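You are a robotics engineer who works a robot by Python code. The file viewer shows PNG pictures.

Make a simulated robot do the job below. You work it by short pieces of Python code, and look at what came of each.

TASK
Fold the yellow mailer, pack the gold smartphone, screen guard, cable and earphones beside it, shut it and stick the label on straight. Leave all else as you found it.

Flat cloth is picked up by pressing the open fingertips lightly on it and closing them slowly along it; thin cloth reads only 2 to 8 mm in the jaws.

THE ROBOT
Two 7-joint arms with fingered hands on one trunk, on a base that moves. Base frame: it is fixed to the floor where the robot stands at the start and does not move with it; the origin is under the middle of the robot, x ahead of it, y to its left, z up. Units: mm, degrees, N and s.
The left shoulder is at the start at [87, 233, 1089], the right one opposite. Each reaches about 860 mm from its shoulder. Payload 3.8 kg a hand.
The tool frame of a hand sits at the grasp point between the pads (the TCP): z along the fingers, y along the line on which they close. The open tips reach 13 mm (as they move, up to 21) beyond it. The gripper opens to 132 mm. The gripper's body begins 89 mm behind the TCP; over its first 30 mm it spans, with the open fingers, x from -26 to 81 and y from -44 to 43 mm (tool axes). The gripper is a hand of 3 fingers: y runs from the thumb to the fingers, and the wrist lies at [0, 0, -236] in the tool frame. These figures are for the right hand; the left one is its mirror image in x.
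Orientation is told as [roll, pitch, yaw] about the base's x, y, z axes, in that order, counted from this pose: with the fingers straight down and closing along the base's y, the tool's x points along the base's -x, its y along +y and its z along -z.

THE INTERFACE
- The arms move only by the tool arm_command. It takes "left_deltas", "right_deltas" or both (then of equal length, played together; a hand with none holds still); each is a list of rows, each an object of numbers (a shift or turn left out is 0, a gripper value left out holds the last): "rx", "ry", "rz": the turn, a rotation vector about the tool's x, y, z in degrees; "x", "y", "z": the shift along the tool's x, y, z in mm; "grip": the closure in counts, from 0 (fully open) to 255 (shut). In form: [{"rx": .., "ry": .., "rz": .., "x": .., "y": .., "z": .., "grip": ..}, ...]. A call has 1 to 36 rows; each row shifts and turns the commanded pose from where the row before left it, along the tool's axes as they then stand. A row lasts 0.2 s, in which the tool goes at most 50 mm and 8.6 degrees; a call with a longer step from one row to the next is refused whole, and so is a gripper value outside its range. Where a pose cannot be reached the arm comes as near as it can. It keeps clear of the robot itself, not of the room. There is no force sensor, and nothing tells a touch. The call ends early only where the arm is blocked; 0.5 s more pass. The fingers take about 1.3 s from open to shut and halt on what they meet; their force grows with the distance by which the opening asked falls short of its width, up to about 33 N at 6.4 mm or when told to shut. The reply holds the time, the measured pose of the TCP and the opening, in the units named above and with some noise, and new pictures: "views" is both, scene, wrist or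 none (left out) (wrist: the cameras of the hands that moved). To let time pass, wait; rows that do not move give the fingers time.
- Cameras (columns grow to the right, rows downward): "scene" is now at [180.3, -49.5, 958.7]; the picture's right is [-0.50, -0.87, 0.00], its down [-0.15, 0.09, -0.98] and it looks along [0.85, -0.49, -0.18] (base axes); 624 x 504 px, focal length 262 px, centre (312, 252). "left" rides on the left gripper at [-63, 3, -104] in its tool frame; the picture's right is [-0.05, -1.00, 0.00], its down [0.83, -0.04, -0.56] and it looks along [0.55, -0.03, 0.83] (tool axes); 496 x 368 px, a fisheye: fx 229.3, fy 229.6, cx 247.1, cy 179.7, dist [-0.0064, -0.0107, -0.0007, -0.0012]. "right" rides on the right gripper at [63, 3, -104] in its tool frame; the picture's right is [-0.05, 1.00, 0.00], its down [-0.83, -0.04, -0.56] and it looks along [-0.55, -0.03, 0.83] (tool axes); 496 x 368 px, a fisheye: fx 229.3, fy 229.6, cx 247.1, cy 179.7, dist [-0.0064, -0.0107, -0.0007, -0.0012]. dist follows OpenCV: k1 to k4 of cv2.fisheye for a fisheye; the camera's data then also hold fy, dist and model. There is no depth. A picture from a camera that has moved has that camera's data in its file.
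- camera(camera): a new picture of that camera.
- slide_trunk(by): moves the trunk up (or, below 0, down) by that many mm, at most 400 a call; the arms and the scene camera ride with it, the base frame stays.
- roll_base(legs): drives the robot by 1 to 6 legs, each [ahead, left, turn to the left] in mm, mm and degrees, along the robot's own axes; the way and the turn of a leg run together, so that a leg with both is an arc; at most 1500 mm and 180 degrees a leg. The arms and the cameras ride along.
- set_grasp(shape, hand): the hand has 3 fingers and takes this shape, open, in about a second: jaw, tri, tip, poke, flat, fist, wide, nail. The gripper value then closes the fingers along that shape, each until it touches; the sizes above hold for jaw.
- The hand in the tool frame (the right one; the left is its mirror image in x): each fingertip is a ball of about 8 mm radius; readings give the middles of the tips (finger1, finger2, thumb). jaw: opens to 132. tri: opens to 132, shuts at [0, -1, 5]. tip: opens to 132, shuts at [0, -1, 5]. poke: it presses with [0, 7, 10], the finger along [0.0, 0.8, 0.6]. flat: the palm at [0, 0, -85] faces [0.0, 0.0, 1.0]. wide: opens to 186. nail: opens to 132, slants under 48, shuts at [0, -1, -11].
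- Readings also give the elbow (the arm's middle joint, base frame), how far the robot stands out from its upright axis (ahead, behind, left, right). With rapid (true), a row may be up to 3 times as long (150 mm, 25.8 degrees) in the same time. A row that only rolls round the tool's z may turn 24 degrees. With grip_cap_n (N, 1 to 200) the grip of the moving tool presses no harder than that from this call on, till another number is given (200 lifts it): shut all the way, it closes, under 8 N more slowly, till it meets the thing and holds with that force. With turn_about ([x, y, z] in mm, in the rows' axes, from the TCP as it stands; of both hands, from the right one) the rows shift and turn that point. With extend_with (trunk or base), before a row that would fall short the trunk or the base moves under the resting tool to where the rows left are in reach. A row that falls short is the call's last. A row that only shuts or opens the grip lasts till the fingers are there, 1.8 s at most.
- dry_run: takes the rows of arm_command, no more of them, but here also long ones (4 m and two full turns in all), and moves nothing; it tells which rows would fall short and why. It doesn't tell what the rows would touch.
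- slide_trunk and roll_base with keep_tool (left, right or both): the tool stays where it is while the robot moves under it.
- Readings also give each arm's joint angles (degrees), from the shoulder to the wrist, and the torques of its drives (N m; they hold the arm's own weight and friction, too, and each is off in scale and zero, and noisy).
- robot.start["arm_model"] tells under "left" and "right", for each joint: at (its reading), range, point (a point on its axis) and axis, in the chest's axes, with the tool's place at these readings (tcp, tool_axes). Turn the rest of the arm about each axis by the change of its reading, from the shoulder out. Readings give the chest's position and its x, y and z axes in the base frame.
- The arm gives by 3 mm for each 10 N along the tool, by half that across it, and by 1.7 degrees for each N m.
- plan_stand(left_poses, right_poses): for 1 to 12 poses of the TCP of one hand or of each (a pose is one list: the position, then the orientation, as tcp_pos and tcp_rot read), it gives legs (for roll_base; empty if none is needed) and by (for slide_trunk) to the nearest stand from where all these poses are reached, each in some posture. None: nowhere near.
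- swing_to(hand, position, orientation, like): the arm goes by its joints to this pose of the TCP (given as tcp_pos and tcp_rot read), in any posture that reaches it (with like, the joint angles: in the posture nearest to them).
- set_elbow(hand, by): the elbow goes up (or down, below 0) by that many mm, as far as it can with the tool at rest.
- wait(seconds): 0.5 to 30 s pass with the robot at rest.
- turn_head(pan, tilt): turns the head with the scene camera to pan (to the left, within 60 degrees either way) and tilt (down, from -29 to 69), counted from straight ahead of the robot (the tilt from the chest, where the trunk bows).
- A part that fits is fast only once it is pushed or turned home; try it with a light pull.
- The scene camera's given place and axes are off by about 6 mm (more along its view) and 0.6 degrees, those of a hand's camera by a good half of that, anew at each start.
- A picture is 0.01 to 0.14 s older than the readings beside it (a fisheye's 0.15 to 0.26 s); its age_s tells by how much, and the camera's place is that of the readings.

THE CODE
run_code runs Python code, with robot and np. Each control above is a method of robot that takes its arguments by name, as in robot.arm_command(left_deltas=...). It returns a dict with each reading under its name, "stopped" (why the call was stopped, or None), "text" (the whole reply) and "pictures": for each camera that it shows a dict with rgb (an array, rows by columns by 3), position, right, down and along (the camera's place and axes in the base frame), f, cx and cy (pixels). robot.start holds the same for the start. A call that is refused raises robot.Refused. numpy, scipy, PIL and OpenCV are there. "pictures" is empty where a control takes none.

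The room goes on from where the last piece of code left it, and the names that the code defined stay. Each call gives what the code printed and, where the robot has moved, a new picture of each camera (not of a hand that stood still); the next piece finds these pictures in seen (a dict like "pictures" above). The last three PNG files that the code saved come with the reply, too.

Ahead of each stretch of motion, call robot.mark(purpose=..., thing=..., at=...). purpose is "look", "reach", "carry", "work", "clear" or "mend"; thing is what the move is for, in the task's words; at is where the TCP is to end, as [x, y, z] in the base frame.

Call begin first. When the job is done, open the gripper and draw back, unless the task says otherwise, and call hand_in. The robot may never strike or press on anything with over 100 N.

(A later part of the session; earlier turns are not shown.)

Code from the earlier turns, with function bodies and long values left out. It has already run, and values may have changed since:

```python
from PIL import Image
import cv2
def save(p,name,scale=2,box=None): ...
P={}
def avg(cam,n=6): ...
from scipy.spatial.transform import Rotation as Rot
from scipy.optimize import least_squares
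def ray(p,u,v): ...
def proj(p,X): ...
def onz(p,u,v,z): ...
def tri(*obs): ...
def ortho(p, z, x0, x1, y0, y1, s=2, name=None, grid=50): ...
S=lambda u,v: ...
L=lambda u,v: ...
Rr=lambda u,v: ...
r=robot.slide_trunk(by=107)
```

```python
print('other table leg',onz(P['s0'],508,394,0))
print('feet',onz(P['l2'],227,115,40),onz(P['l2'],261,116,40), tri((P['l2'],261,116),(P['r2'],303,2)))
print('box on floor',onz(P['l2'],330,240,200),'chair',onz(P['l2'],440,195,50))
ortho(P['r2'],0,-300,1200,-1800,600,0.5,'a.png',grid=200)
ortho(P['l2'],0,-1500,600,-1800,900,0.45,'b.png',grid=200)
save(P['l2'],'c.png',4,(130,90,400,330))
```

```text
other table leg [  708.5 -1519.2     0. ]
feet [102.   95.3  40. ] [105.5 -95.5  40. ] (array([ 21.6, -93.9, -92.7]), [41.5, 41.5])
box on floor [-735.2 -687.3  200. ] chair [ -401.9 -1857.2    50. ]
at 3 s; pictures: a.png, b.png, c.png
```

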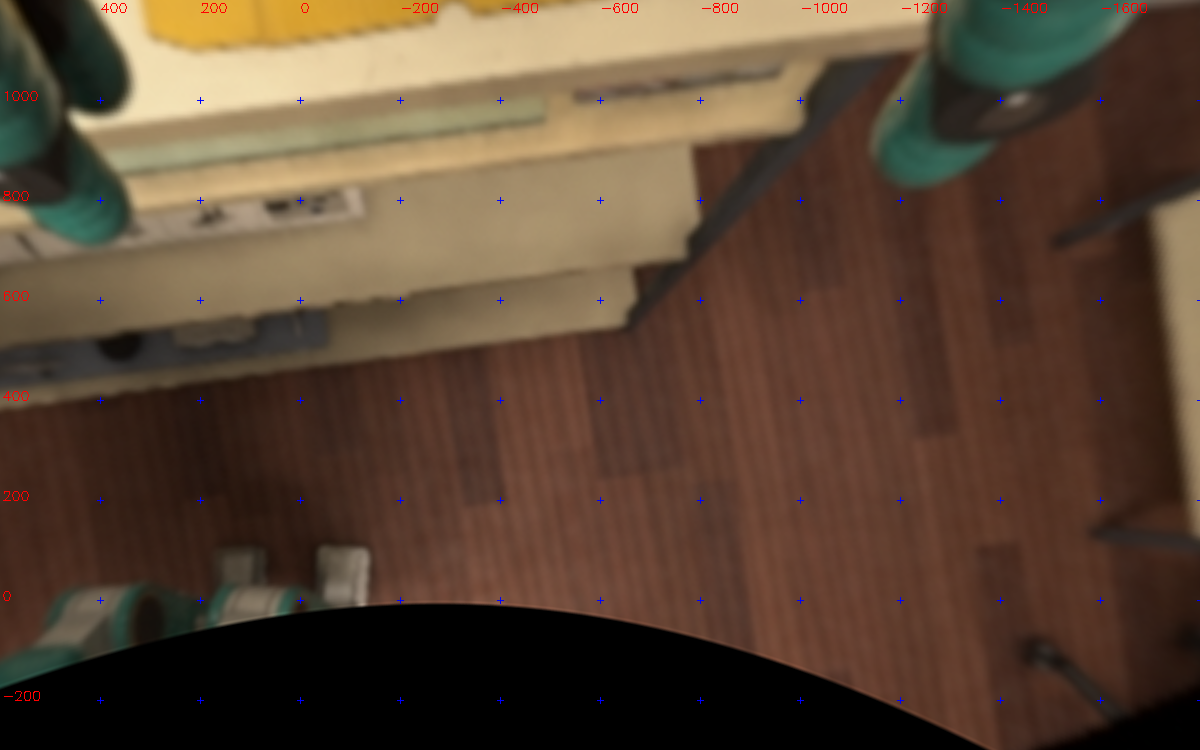

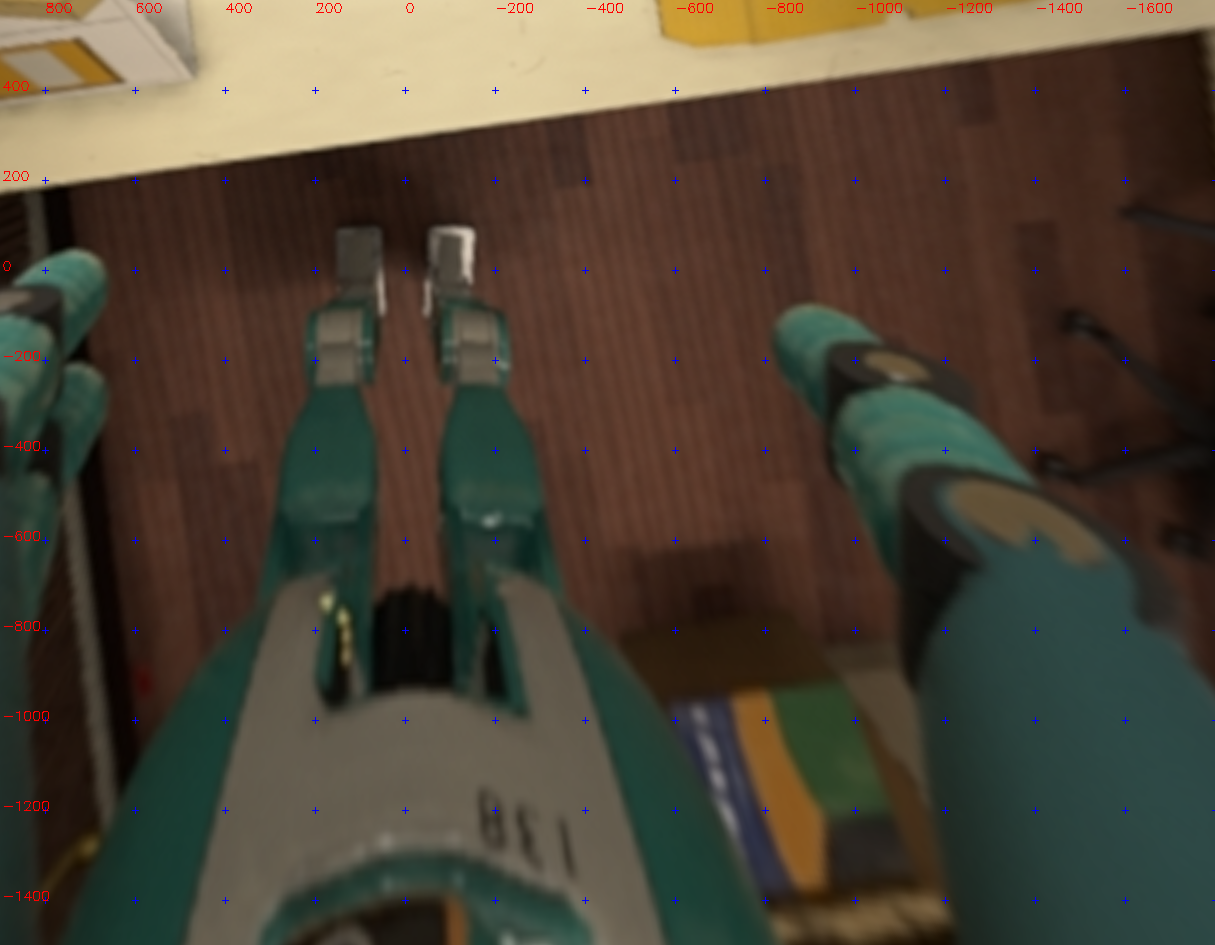

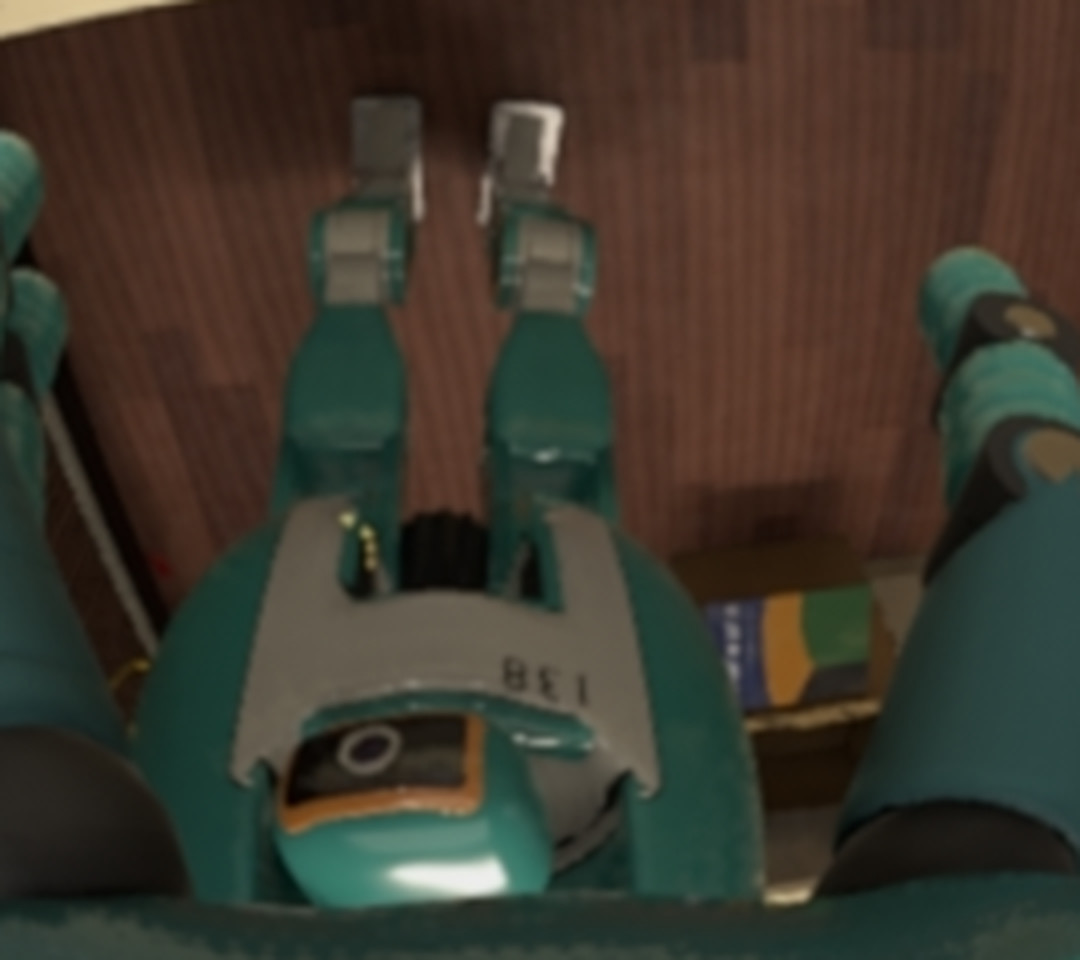

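```python
robot.mark(purpose='reach',thing='yellow mailer',at=[650,-341,1170])
r=robot.roll_base(legs=[[216,-406,8.2]])
print(r['stopped'])
r=robot.turn_head(pan=0,tilt=36)
print(r['text'])
P['s3']=avg('scene');P['r3']=avg('right');P['l3']=avg('left')
save(P['s3'],'a.png',2)
ortho(P['s3'],850,450,1080,-680,400,1.3,'b.png');ortho(P['l3'],850,450,1080,-680,-50,1.6,'c.png');
```

```text
stopped in leg 1: the robot was blocked (the scanner: something stands in the base's way); the commanded pose is now the measured one
t: 12.8
left_tcp_pos: [649.6, -294.5, 1173.9]
left_tcp_rot: [0.0, 0.0, 7.3]
left_width: 132.0
left_shape: jaw
left_fingertips: [[-11.3, 73.5, 5.4], [12.0, 73.6, 5.3], [0.4, -74.8, 4.5]]
left_joint angles: [112.2, 34.6, -63.6, 78.4, -73.4, 106.6, -17.7]
left_joint torques: [16.53, 6.44, 5.13, -0.54, -0.09, 0.14, 0.02]
left_elbow: [505.7, -52.0, 1318.5]
right_tcp_pos: [572.3, -705.6, 1107.7]
right_tcp_rot: [-0.1, -0.2, 7.3]
right_width: 131.8
right_shape: jaw
right_fingertips: [[11.8, 74.0, 4.5], [-12.0, 74.2, 5.0], [-0.3, -75.1, 4.1]]
right_joint angles: [-3.5, 114.1, 25.9, 115.3, -62.3, 92.2, 122.5]
right_joint torques: [5.98, 10.0, 6.01, -3.31, 0.05, 0.03, 0.05]
right_elbow: [325.7, -875.0, 1317.0]
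trunk travel left (down, up): [-482.0, -1.0]
robot x, y, heading: [210.4, -349.7, 6.9]
stands out: [527.0, 280.0, 333.0, 610.0]
chest position: [195.7, -355.6, 1184.5]
chest axes: [[0.9852, 0.1243, -0.1181], [-0.1252, 0.9921, 0.0], [0.1172, 0.0148, 0.993]]
head pan, tilt: [-0.1, 36.0]
at 13 s; pictures: scene, right, left, a.png, b.png, c.png
```

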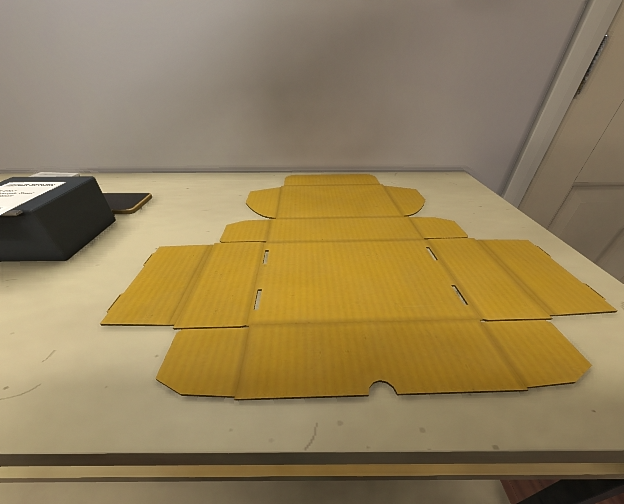

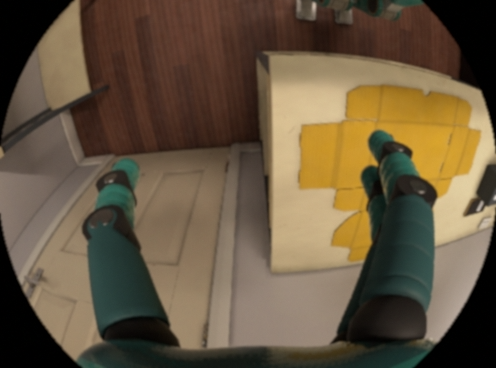

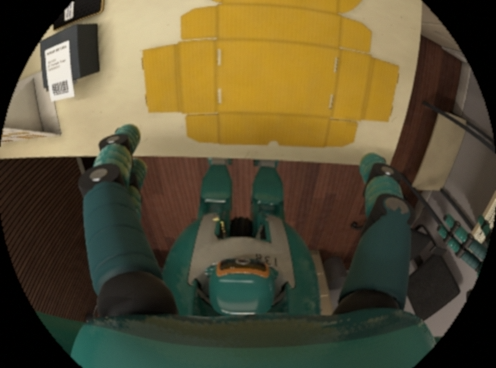

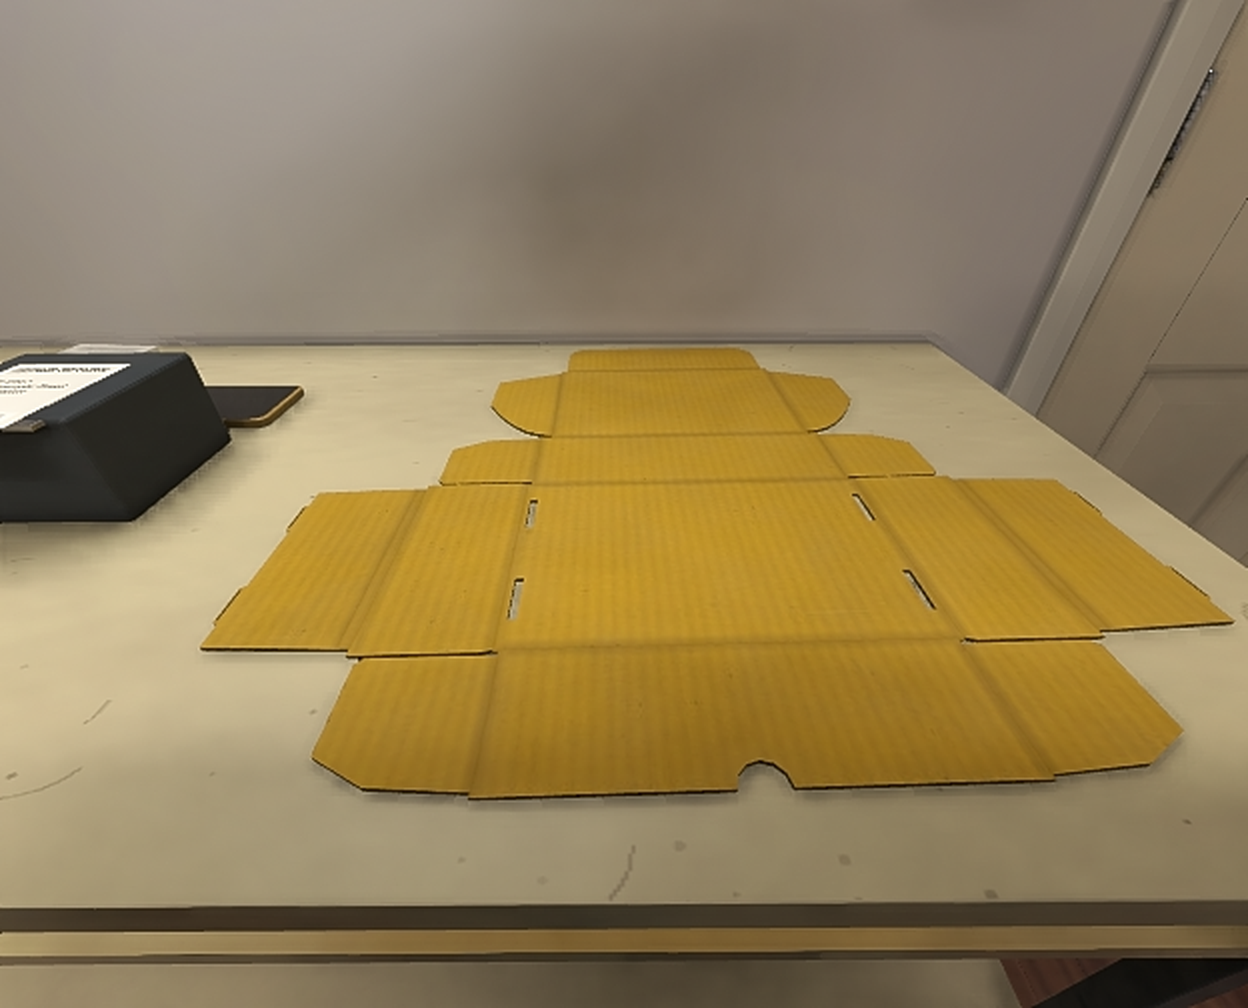

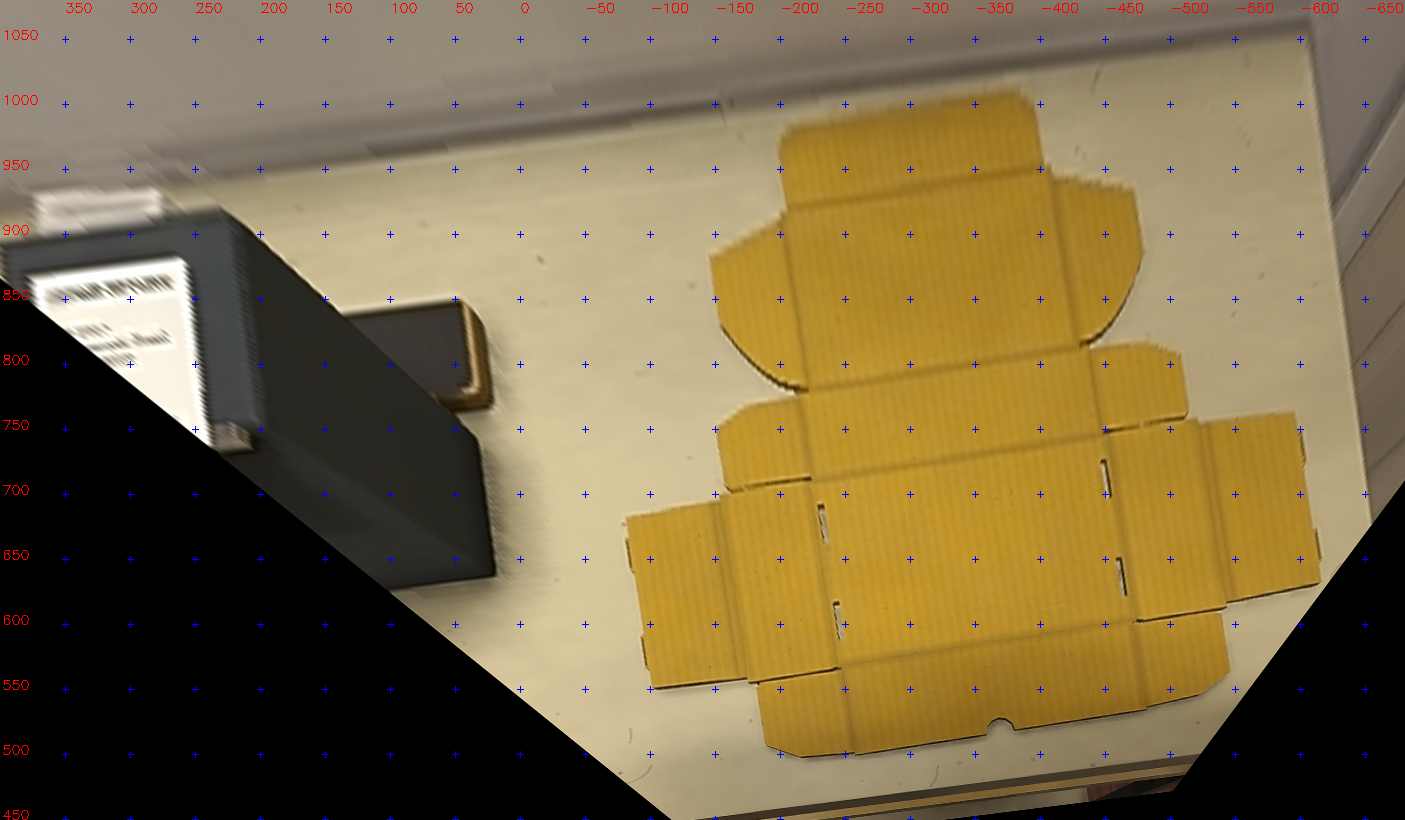

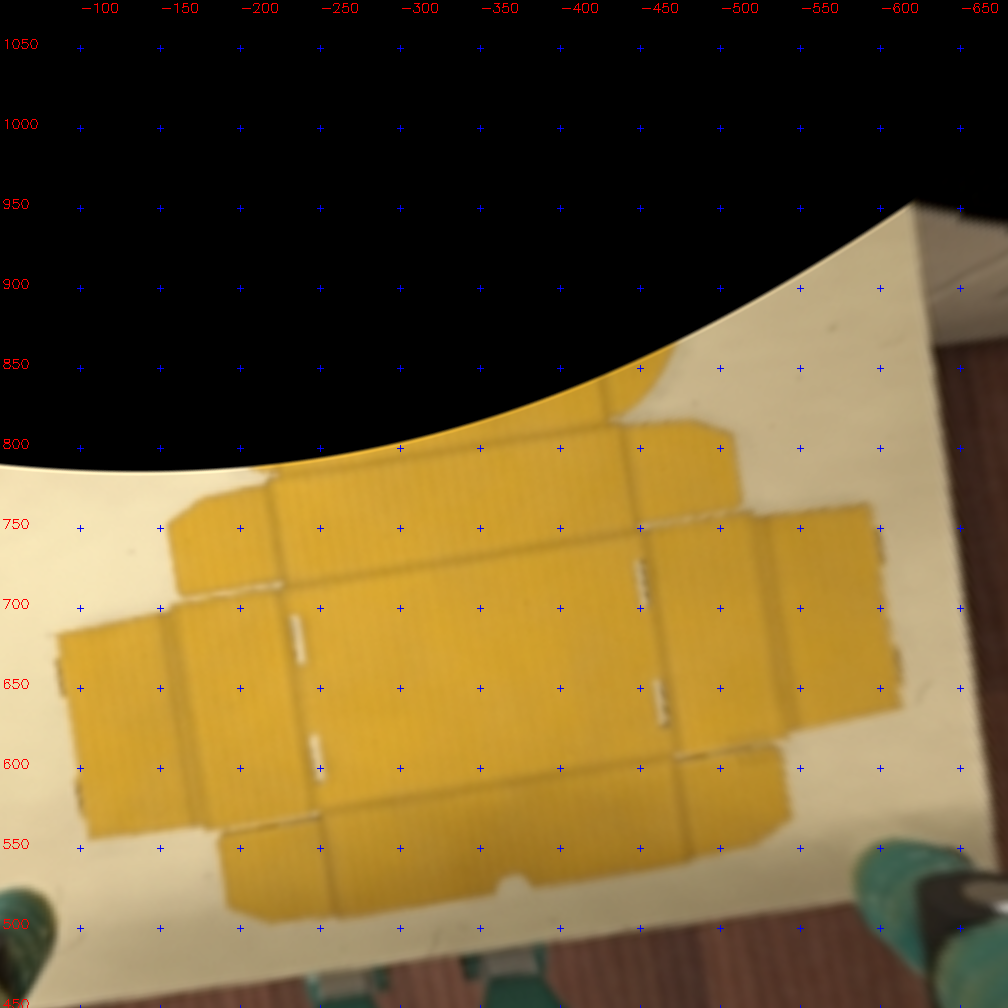

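```python
BX=dict(c=np.array([657.,-342.,848.]),th=8.7)
def RB(): return Rot.from_euler('z',BX['th'],degrees=True).as_matrix()
def B2W(p): return np.asarray(p,float)@RB().T+BX['c']
def W2B(p): return (np.asarray(p,float)-BX['c'])@RB()
def orthoB(p,h,u0,u1,v0,v1,s=2,name=None,grid=50):
    us=np.arange(u1,u0,-1/s);vs=np.arange(v1,v0,-1/s)
    U,V=np.meshgrid(us,vs,indexing='ij')
    uv=proj(p,B2W(np.stack([U,V,np.full_like(U,h)],-1))); uv=np.nan_to_num(uv,nan=-10).astype('float32')
    im=cv2.remap(np.ascontiguousarray(p['rgb']).astype('uint8'),uv[...,0],uv[...,1],cv2.INTER_CUBIC)
    if grid:
        for x in np.arange(np.ceil(u0/grid)*grid,u1,grid):
            for y in np.arange(np.ceil(v0/grid)*grid,v1,grid):
                cv2.drawMarker(im,(int(round((v1-y)*s)),int(round((u1-x)*s))),(0,0,255),cv2.MARKER_CROSS,7,1)
            cv2.putText(im,str(int(x)),(2,int((u1-x)*s)),0,0.45,(255,0,0),1)
        for y in np.arange(np.ceil(v0/grid)*grid,v1,grid):
            cv2.putText(im,str(int(y)),(int((v1-y)*s),12),0,0.45,(255,0,0),1)
    if name: Image.fromarray(im).save(name)
    return im
orthoB(P['s3'],2,-180,380,-300,300,2.2,'a.png');orthoB(P['l3'],2,-180,200,-300,300,2.2,'b.png');orthoB(P['r3'],2,-180,380,-300,300,2.2,'c.png');
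```

```text
at 13 s; pictures: a.png, b.png, c.png
```

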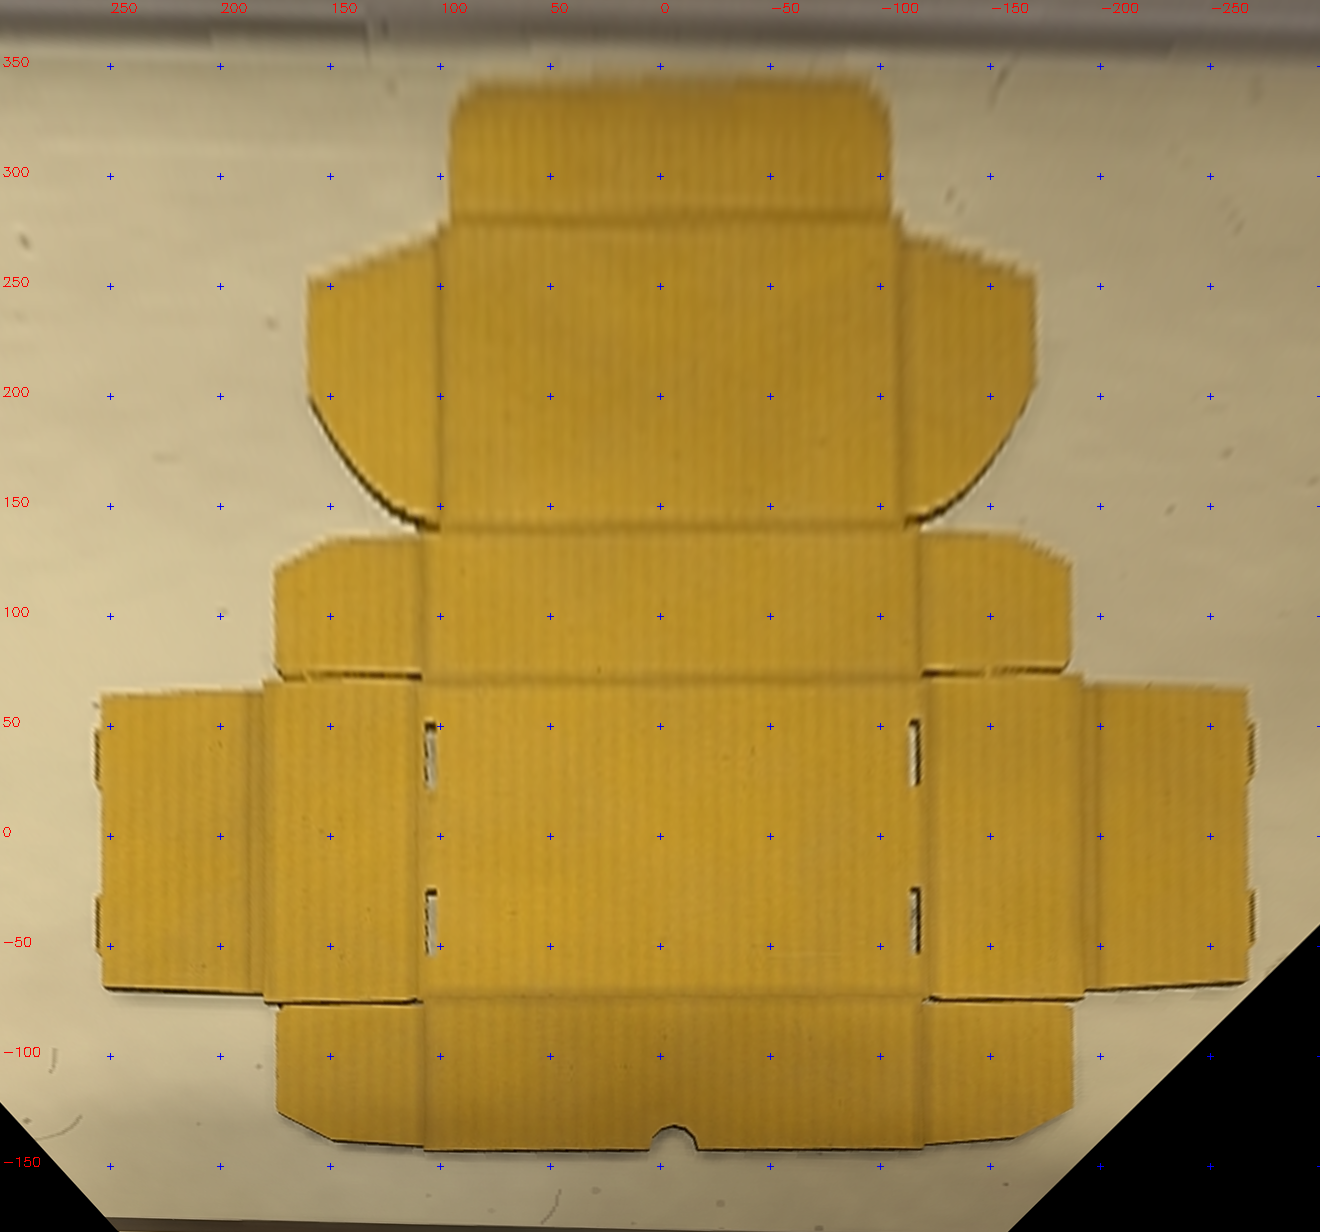

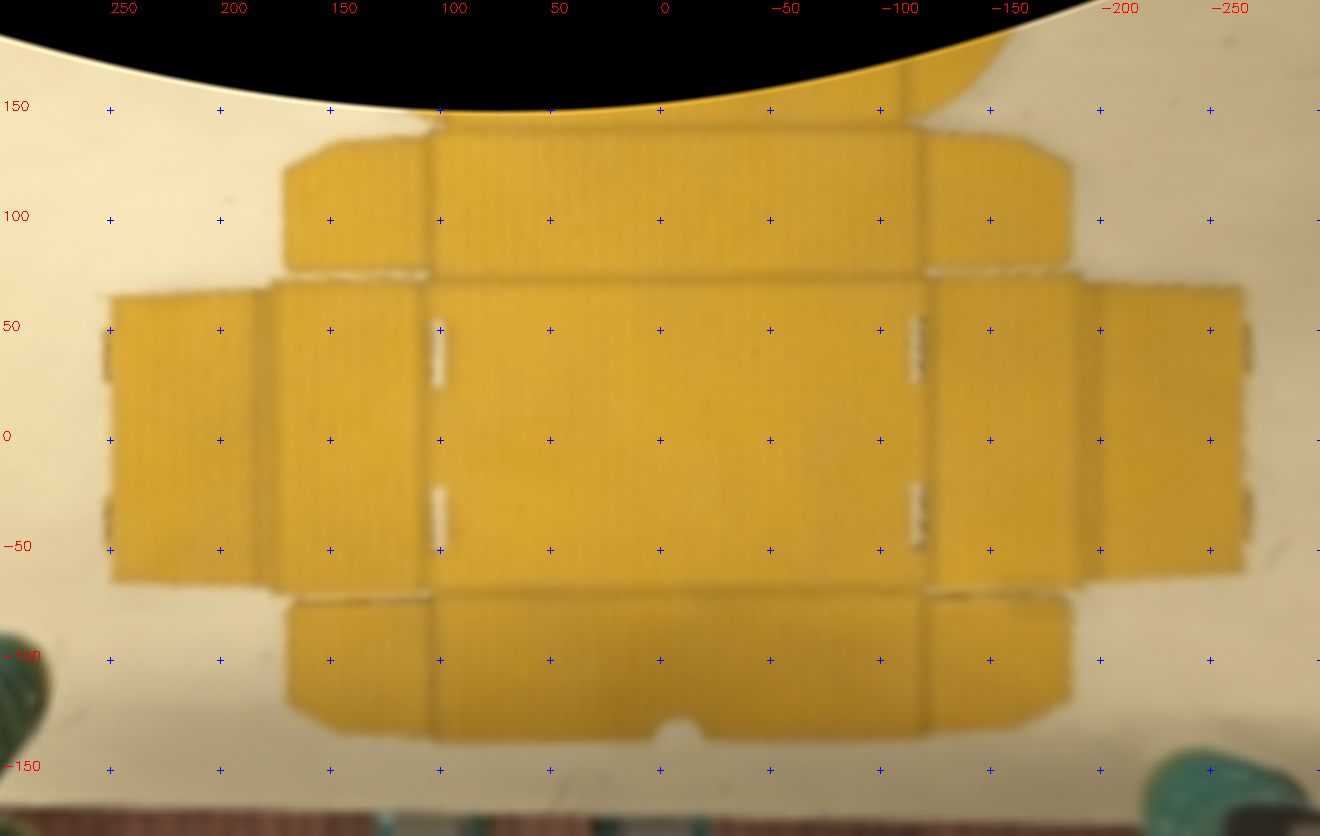

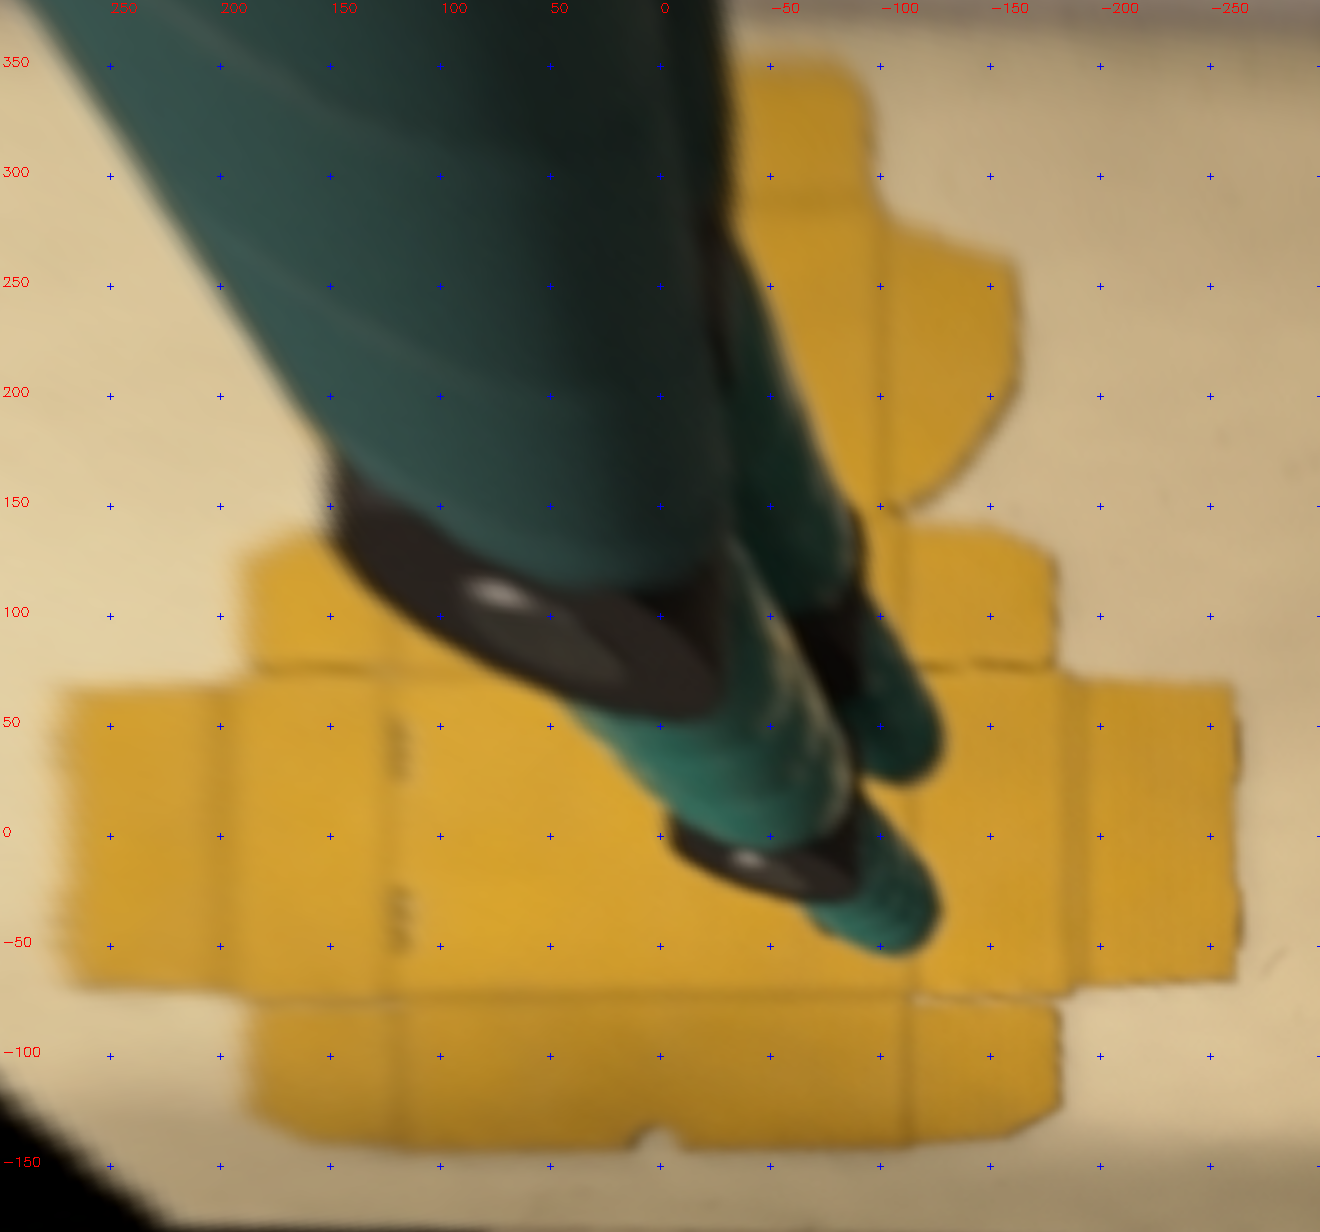

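```python
def o2px(p,x,y,u1,v1=300,s=2.2,h=2): return proj(p,B2W([u1-y/s,v1-x/s,h]))
obs=[]
def add(k,u1,d):
    for n,(x,y) in d.items(): obs.append((k,n,o2px(P[k],x,y,u1)))
add('s3',380,dict(iLN=(103,987),iLF=(102,694),iRN=(1249,981),iRF=(1247,688),fL=(424,1150),fR=(923,1148),sLN=(431,922),sLF=(431,757),sRN=(915,920),sRF=(914,753),eLN=(277,1110),eRN=(1073,1105),eLF=(275,570),eRF=(1072,566)))
add('l3',200,dict(iLN=(111,582),iLF=(110,296),iRN=(1245,572),iRF=(1243,287),fL=(433,742),fR=(926,738),sLN=(439,519),sLF=(438,353),sRN=(917,516),sRF=(917,349),eLN=(286,703),eRN=(1073,698),eLF=(284,171),eRF=(1073,166)))
add('r3',380,dict(iLN=(65,989),iLF=(58,687),iRN=(1237,981),iRF=(1235,683),fL=(400,1153),fR=(909,1149),sLN=(402,919),sLF=(402,749),eRN=(1062,1106),eRF=(1057,558)))
# older views
def addw(k,x1,y1,s,d,z=850):
    for n,(x,y) in d.items(): obs.append((k,n,proj(P[k],[x1-y/s,y1-x/s,z])))
addw('r2',1080,-50,1.6,dict(iRN=(899,714),iRF=(867,502),fL=(325,921),fR=(685,868),sLN=(305,754),sLF=(286,634),sRN=(655,699),sRF=(635,577),eLN=(217,911),eRN=(789,824),eLF=(150,513)))
addw('s2',1080,400,1.5,dict(iLN=(754,798),iLF=(725,604),sLF=(951,611),eLF=(827,503)))
obs+= [('s0','iLN',np.array(S(205,322)[1:])),('s0','iLF',np.array(S(83,237)[1:])),('s0','iRN',np.array(S(1213,135)[1:])),('s0','fL',np.array(S(775,288)[1:])),('s0','eRN',np.array(S(1237,173)[1:])),
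       ('l0','iLN',np.array(L(327,82)[1:])),('l0','fL',np.array(L(646,303)[1:])),('l0','eLN',np.array(L(520,247)[1:])),('l0','sLN',np.array(L(654,76)[1:]))]
def corr(p,e):
    q=dict(p);M=np.stack([p['right'],p['down'],p['along']],1)
    q['position']=p['position']+M@e[:3];M2=M@Rot.from_rotvec(np.radians(e[3:])).as_matrix()
    q['right'],q['down'],q['along']=M2.T;return q
def pt(n,d):
    sv=1 if n[1]=='L' else -1; su=-1 if (n[0]=='f' or n[2]=='N') else 1
    i='isef'.index(n[0]); return np.array([su*d[2*i],sv*d[2*i+1],0])
def res(x):
    R=Rot.from_euler('z',x[3],degrees=True).as_matrix();out=[]
    for k,n,uv in obs:
        e=x[12+6*'slr'.index(k[0]):][:6]
        X=R@pt(n,x[4:12])+x[:3]
        if k[1]!='3': X=X+np.r_[x[30:32],0]
        out+=list((proj(corr(P[k],e),X)-uv)/0.5)
    out+=list(x[12:18]/[3,3,5,.4,.4,.4])+list(x[18:24]/[2,2,3,.25,.25,.25])+list(x[24:30]/[2,2,3,.25,.25,.25])+list(x[30:32]/1.5)
    return np.array(out)
x0=np.r_[657,-348,850,8.9,66,259,38,109,122,180,140,113,np.zeros(20)]
sol=least_squares(res,x0,loss='soft_l1');x=sol.x
np.set_printoptions(precision=2)
print(x[:4],x[4:12]);print(x[12:30].reshape(3,6),x[30:]);print(np.sqrt(np.mean(res(x)**2)));print(np.sqrt(np.diag(np.linalg.inv(sol.jac.T@sol.jac))))
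```

```text
[ 657.58 -350.8   849.13    9.16] [ 66.1  259.1   37.86 109.41 122.2  180.13 140.7  112.97]
[[ 5.18  0.85  1.36  0.05 -0.37 -0.07]
 [ 0.43  2.51 -0.75 -0.18  0.   -0.05]
 [-0.92  0.18  5.39  0.1  -0.54 -0.28]] [1.05 0.59]
0.702702014754635
[1.03 1.46 1.88 0.13 0.33 0.76 0.31 0.39 0.45 0.57 0.49 0.44 1.44 1.67 0.99 0.13 0.14 0.08 1.47 1.83 1.74 0.21 0.14 0.15 1.82 1.56 1.51 0.16 0.14 0.13 1.17
 0.99]
at 13 s; pictures: none, as the robot has not moved
```

```python
np.set_printoptions(precision=1)
CE={'scene':x[12:18].copy(),'left':x[18:24].copy(),'right':x[24:30].copy()}
BX['c']=np.array([657.6,-350.8,847.3]);BX['th']=9.16
R0=np.diag([-1.,1,-1])
def rpy2R(a): return Rot.from_euler('xyz',a,degrees=True).as_matrix()@R0
def R2rpy(R): return Rot.from_matrix(R@R0.T).as_euler('xyz',degrees=True)
def Rx(a): return Rot.from_euler('x',a,degrees=True).as_matrix()
def Ry(a): return Rot.from_euler('y',a,degrees=True).as_matrix()
def Rz(a): return Rot.from_euler('z',a,degrees=True).as_matrix()
def ori(yaw,left=0,back=0):
    # box frame; the wrist leans to the left (+v) by 'left' and toward the robot (-u) by 'back'
    return Rx(-left)@Ry(-back)@Rz(yaw)@R0
LAST=dict(r); CMD={}; GRIP={'left':0,'right':0}; LOG=[]
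def sync(h,r=None):
    r=r or LAST; CMD[h]=(np.array(r[h+'_tcp_pos'],float),rpy2R(r[h+'_tcp_rot']))
sync('left');sync('right')
def cur(h):  # commanded pose in the box frame
    return W2B(CMD[h][0]),RB().T@CMD[h][1]
def meas(h,r=None):
    r=r or LAST; return W2B(r[h+'_tcp_pos']),RB().T@rpy2R(r[h+'_tcp_rot'])
def tips(h,r=None):
    r=r or LAST; p,R=meas(h,r); return p+np.array(r[h+'_fingertips'])@R.T
def interp(h,wps,step=30,ang=7.5,start=None):
    # wps: (pos,R[,grip[,rows]]) in the box frame -> list of (pos,R,grip) per row
    p,R=start[:2] if start else cur(h); g=start[2] if start else GRIP[h]; out=[]
    for w in wps:
        p1=np.array(w[0],float);R1=w[1] if w[1] is not None else R; g1=w[2] if len(w)>2 and w[2] is not None else g
        rv=Rot.from_matrix(R.T@R1).as_rotvec()
        n=max(1,int(np.ceil(np.linalg.norm(p1-p)/step-1e-6)),int(np.ceil(np.degrees(np.linalg.norm(rv))/ang-1e-6)))
        if len(w)>3: n=max(w[3],int(np.ceil(np.linalg.norm(p1-p)/48)),int(np.ceil(np.degrees(np.linalg.norm(rv))/8.4)))
        for i in range(1,n+1):
            t=i/n; out.append((p+(p1-p)*t,R@Rot.from_rotvec(rv*t).as_matrix(),g1))
        p,R,g=p1,R1,g1
    return out
def torows(h,path,st=None):
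    p,R=st or cur(h); rows=[]
    for p1,R1,g in path:
        d=R.T@(p1-p); rv=np.degrees(Rot.from_matrix(R.T@R1).as_rotvec())
        rows.append(dict(x=float(d[0]),y=float(d[1]),z=float(d[2]),rx=float(rv[0]),ry=float(rv[1]),rz=float(rv[2]),grip=float(g)))
        p,R=p1,R1
    return rows
def pad(paths):
    n=max(len(v) for v in paths.values())
    return {h:v+[v[-1]]*(n-len(v)) for h,v in paths.items()},n
def dry(**paths):
    paths,n=pad(paths)
    if n>36:
        idx=np.unique(np.linspace(0,n-1,36).round().astype(int)); paths={h:[v[i] for i in idx] for h,v in paths.items()}
    r=robot.dry_run(**{h+'_deltas':torows(h,v) for h,v in paths.items()}); print(r['text']); return r
def report(hs=('left','right')):
    for h in hs:
        p,R=meas(h);pc,Rc=cur(h)
        print(h,'at',p,'err',p-pc,'rot',np.degrees(Rot.from_matrix(R@Rc.T).as_rotvec()),'w',LAST[h+'_width'],'q',np.round(LAST[h+'_joint angles']).astype(int),'\n   tips',tips(h).round(1).tolist())
def run(cap=None,quiet=False,**paths):
    global LAST
    paths,n=pad(paths)
    for i in range(0,n,36):
        kw={h+'_deltas':torows(h,v[i:i+36]) for h,v in paths.items()}
        if cap: kw['grip_cap_n']=cap
        r=robot.arm_command(**kw); LAST=r; LOG.append(r)
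        for h,v in paths.items():
            e=v[min(i+35,n-1)]; CMD[h]=(B2W(e[0]),RB()@e[1]); GRIP[h]=e[2]
        if r['stopped']:
            print('STOPPED',r['stopped'])
            for h in paths: sync(h)
            break
    if not quiet: report(paths.keys())
    return r
def shape(h,s):
    global LAST
    LAST=robot.set_grasp(shape=s,hand=h); GRIP[h]=0; return LAST
def mark(purpose,thing,pB): robot.mark(purpose=purpose,thing=thing,at=[float(a) for a in B2W(pB)])
def pic(cam,n=3): return corr(avg(cam,n),CE[cam])
print(cur('left')[0],cur('right')[0],W2B(P['s3']['position']))
pl=interp('left',[([10,60,60],ori(90,35),255)])
pr=interp('right',[([-135,-65,50],ori(90,0,12),170)])
print(len(pl),len(pr)); d=dry(left=pl,right=pr); print(d.keys())
```

```text
[  1.1  56.9 326.6] [-140.7 -336.7  260.4] [-237.9   61.6  209.1]
13 13
right hand would fall short: row 11, 12, 13 (row 11: joint 1, 2 at its end (1 is at the shoulder); short by 20.0 mm and 5.0 degrees; another posture of the arm reaches the last pose; with extend_with the robot looks for a place from which the rows are in reach)
left fingertips at the last pose, as now bent (base frame): [[584.0, -295.0, 897.0], [587.0, -314.0, 911.0], [732.0, -280.0, 905.0]]
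right fingertips at the last pose, as now bent (base frame): [[466.0, -460.0, 878.0], [462.0, -436.0, 878.0], [608.0, -425.0, 909.0]]
dict_keys(['stopped', 'text', 'right hand would fall short', 'left fingertips at the last pose, as now bent (base frame)', 'right fingertips at the last pose, as now bent (base frame)', 'pictures'])
at 13 s; pictures: scene
```

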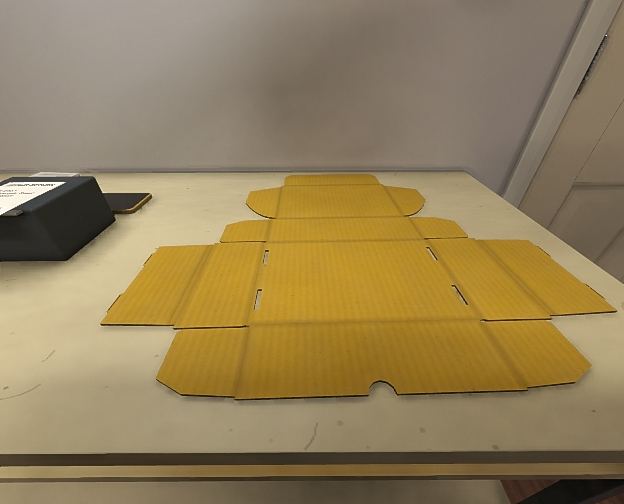

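```python
AM=robot.start['arm_model']
def chest(r=None):
    r=r or LAST; return np.array(r['chest position'],float),np.array(r['chest axes'],float).T
def fk(h,q,ch=None):
    m=AM[h]; R=np.eye(3);t=np.zeros(3);pts=[];axs=[]
    for i in range(7):
        a=np.array(m['axis'][i]);a=a/np.linalg.norm(a);c=np.array(m['point'][i])
        pts.append(R@c+t);axs.append(R@a)
        Ri=Rot.from_rotvec(a*np.radians(q[i]-m['at'][i])).as_matrix()
        t=t+R@(c-Ri@c);R=R@Ri
    p=R@np.array(m['tcp'])+t;Rt=R@np.array(m['tool_axes']).T
    cp,cR=ch or chest()
    f=lambda X:W2B(np.array(X)@cR.T+cp)
    return f(p),RB().T@cR@Rt,f(pts),np.array(axs)@cR.T@RB()
def ik(h,p,R,q0,wq=0.02,ch=None,marg=3):
    rg=np.array(AM[h]['range']);lo,hi=rg[:,0]+marg,rg[:,1]-marg;q0=np.clip(np.array(q0,float),lo+.01,hi-.01)
    def f(q):
        a,b,_,_=fk(h,q,ch); return np.r_[a-p,3*np.degrees(Rot.from_matrix(b@R.T).as_rotvec()),wq*(q-q0)]
    s=least_squares(f,q0,bounds=(lo,hi),max_nfev=60); return s.x,np.linalg.norm(s.fun[:6])
def iks(h,p,R,n=12,ch=None):
    rng=np.random.default_rng(0);rg=np.array(AM[h]['range']);out=[]
    for i in range(n):
        q,e=ik(h,np.array(p,float),R,rng.uniform(rg[:,0]*.7+rg[:,1]*.3,rg[:,0]*.3+rg[:,1]*.7),ch=ch)
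        if e<1: out.append(q); print(q.round().astype(int),'elbow',fk(h,q,ch)[2][3].round())
    return out
for h in('left','right'):
    a,b,c,d=fk(h,LAST[h+'_joint angles']);print(h,a,meas(h)[0],'\n',c)
iks('right',[-135,-65,20],ori(90,0,12));print()
iks('right',[-135,-65,20],ori(90,-15,12));print()
iks('left',[10,60,10],ori(90,35));
```

```text
left [  0.6  55.9 328.1] [  1.1  56.9 326.6] 
 [[-431.   241.9  334.8]
 [-407.   301.8  359.3]
 [-316.6  316.1  390.8]
 [-103.6  320.5  470.9]
 [ -52.2  242.8  506.3]
 [   0.5   56.3  564.5]
 [   0.6   56.2  509.4]]
right [-140.9 -337.6  261.2] [-140.7 -336.7  260.4] 
 [[-442.9 -105.7  334.8]
 [-446.5 -174.6  335. ]
 [-444.2 -263.   374.1]
 [-410.2 -465.6  472.3]
 [-315.4 -440.1  489.7]
 [-141.1 -337.4  497.5]
 [-141.1 -337.4  442.6]]
[  70   53  -76  138 -122   89   98] elbow [-173. -363.  275.]
[  44   40  -49  137 -132  112   81] elbow [-231. -341.  146.]
[  48   43  -53  137   51 -108  -96] elbow [-220. -350.  167.]
[  51   45  -56  137 -128  105   87] elbow [-212. -355.  183.]
[  52   46  -58  137 -127  104   87] elbow [-209. -357.  189.]
[  44   40  -49  137 -132  112   81] elbow [-231. -341.  146.]
[  49   44  -54  137 -129  107   85] elbow [-217. -352.  172.]
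[  68   52  -75  138 -122   90   97] elbow [-176. -364.  268.]
[ 65  51 -71 138  57 -93 -85] elbow [-181. -364.  253.]
[ 60  49 -66 138  56 -97 -88] elbow [-191. -363.  228.]
[  67   52  -74  138 -122   91   97] elbow [-177. -364.  265.]
[  75   53  -82  138 -121   85  100] elbow [-165. -360.  299.]

[  51   61  -60  140 -124   77   86] elbow [-243. -418.  238.]
[  23   32  -26  139 -135  110   60] elbow [-324. -327.   73.]
[  41   55  -48  140   55  -86 -100] elbow [-265. -408.  189.]
[  37   52  -43  140 -126   90   77] elbow [-275. -399.  166.]
[  39   53  -45  140 -126   89   78] elbow [-271. -403.  175.]
[  31   45  -36  139 -129   98   71] elbow [-294. -378.  128.]
[  36   50  -42  140 -126   92   76] elbow [-279. -396.  158.]
[  53   62  -63  140 -123   76   87] elbow [-239. -419.  248.]
[  53   62  -62  140 -123   76   87] elbow [-239. -419.  247.]
[ 47  59 -55 140  56 -81 -96] elbow [-252. -415.  218.]
[  51   61  -60  140 -124   77   86] elbow [-243. -418.  238.]
[  58   64  -68  140 -123   72   90] elbow [-231. -419.  267.]

[ 105   42 -123   97  -29   17   24] elbow [-97. 381. 413.]
[  41   20  -24   96   60  -90 -132] elbow [-207.  372.   98.]
[  54   38  -50   97 -101   67   57] elbow [-162.  439.  181.]
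[ 58  41 -55  97 -98  63  58] elbow [-154.  446.  200.]
[  52   37  -47   96 -103   70   56] elbow [-167.  435.  171.]
[ 68  46 -70  97 -90  51  59] elbow [-135.  453.  252.]
[  93   47 -105   97  -63   27   49] elbow [-105.  421.  363.]
[  55   39  -52   97   80  -65 -123] elbow [-159.  442.  188.]
[  52   36  -45   96   76  -71 -124] elbow [-169.  432.  167.]
[ 83  48 -92  97 -76  36  56] elbow [-114.  440.  323.]
[ 88  48 -99  97 -69  31  53] elbow [-108.  431.  345.]
at 13 s; pictures: none, as the robot has not moved
```

```python
tgt=np.array([-150,-70,60.]);Rt=ori(90,-0,12)
q1,e=ik('right',tgt,Rt,[62,52,-68,136,-122,92,95]);print(q1,e)
q0=np.array(LAST['right_joint angles'])
for t in np.linspace(0,1,9):
    a,b,c,d=fk('right',q0+(q1-q0)*t);print(a,b[:,2].round(2),'wrist',c[5],'elbow',c[3])
```

```text
[  53.    44.1  -50.3  141.  -119.4  112.    89.7] 4.899890880565793
[-140.9 -337.6  261.2] [ 0. -0. -1.] wrist [-141.1 -337.4  497.5] elbow [-410.2 -465.6  472.3]
[-152.2 -354.4  218.2] [-0.  0. -1.] wrist [-146.4 -355.9  454.5] elbow [-415.1 -484.1  425.7]
[-157.7 -350.5  173. ] [-0.1  0.  -1. ] wrist [-145.5 -354.6  409. ] elbow [-408.  -494.   376.3]
[-157.2 -328.   130.8] [-0.1  0.  -1. ] wrist [-140.3 -333.5  366.5] elbow [-389.3 -494.5  327.6]
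[-152.3 -290.4   96.1] [-0.1  0.  -1. ] wrist [-134.6 -294.8  331.8] elbow [-360.5 -484.7  283.1]
[-145.9 -241.6   71.5] [-0.1  0.  -1. ] wrist [-133.2 -242.8  307.5] elbow [-323.9 -464.7  245.6]
[-141.1 -185.7   57.7] [-0. -0. -1.] wrist [-140.5 -183.2  294.1] elbow [-282.8 -434.8  217.3]
[-140.8 -126.8   54.3] [ 0.1 -0.  -1. ] wrist [-159.6 -122.4  289.9] elbow [-240.4 -395.7  199.4]
[-147.2  -68.9   59.3] [ 0.2 -0.  -1. ] wrist [-191.5  -67.   291.5] elbow [-200.4 -349.   192.3]
at 13 s; pictures: none, as the robot has not moved
```

```python
tgt=np.array([-140,-45,55.]);Rt=ori(90,0,8)
q1,e=ik('right',tgt,Rt,[68,52,-72,136,-122,92,95],wq=0.01);print(q1,e)
def swing(h,p,R,like=None):
    global LAST
    kw=dict(hand=h,position=[float(a) for a in B2W(p)],orientation=[float(a) for a in R2rpy(RB()@R)])
    if like is not None: kw['like']=[float(a) for a in like]
    LAST=robot.swing_to(**kw);LOG.append(LAST)
    CMD[h]=(B2W(p),RB()@R)
    if LAST['stopped']: print(LAST['stopped']);sync(h)
    report([h])
if e<1.5:
    mark('reach','front wall of the yellow mailer',tgt)
    shape('right','nail')
    swing('right',tgt,Rt,q1)
    print(LAST['right_fingertips'])
```

```text
[  71.3   48.7  -68.5  136.2 -111.    94.7   97.6] 0.0005815647444730525
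right at [-139.6  -44.3   57. ] err [0.4 0.7 2. ] rot [-0.1  0.1  0. ] w 131.8 q [  70   48  -67  136 -111   96   97] 
   tips [[-212.3, -56.2, 42.4], [-212.5, -32.4, 41.8], [-64.7, -44.0, 63.3]]
[[11.8, 74.0, 4.5], [-12.0, 74.2, 5.0], [-0.3, -75.1, 4.1]]
at 17 s; pictures: scene, right
```

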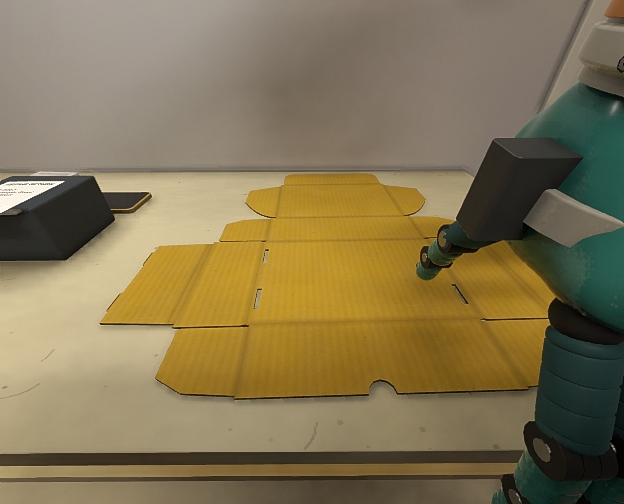

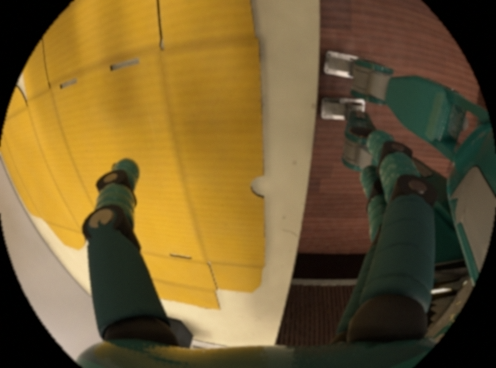

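```python
P['s4']=pic('scene');P['l4']=pic('left');P['r4']=pic('right')
def draw(p,name,pts=(),lines=(),scale=3,box=None):
    im=Image.fromarray(np.asarray(p['rgb']).astype('uint8'))
    box=box or (0,0,im.width,im.height)
    im=np.array(im.crop(box).resize((int((box[2]-box[0])*scale),int((box[3]-box[1])*scale)),Image.LANCZOS))
    f=lambda X:(proj(p,B2W(X))+0.5-np.array(box[:2]))*scale-0.5
    for X in pts:
        uv=f(X)
        if np.all(np.isfinite(uv)) and np.abs(uv).max()<1e4: cv2.drawMarker(im,tuple(int(round(a)) for a in uv),(255,0,0),cv2.MARKER_CROSS,9,1)
    for Ln in lines:
        Ln=np.array(Ln,float)
        Q=np.concatenate([np.linspace(Ln[i],Ln[i+1],8) for i in range(len(Ln)-1)]);uv=f(Q)
        for a,b in zip(uv[:-1],uv[1:]):
            if np.all(np.isfinite([a,b])) and np.abs([a,b]).max()<1e4: cv2.line(im,tuple(int(round(c)) for c in a),tuple(int(round(c)) for c in b),(0,90,255),1,cv2.LINE_AA)
    Image.fromarray(im).save(name)
p,R=meas('right')
ax=[[p+R@[x_,0,z_] for z_ in(0,-236)] for x_ in (0,63,-63)]
draw(P['l4'],'a.png',list(tips('right'))+[p+R@[63,3,-104],p+R@[-63,3,-104]],ax,4,(200,50,496,330))
draw(P['s4'],'b.png',list(tips('right'))+[p+R@[63,3,-104],p+R@[-63,3,-104]],ax,3,(350,0,624,504))
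draw(P['r4'],'c.png',list(tips('right')),[],3)
```

```text
at 17 s; pictures: a.png, b.png, c.png
```

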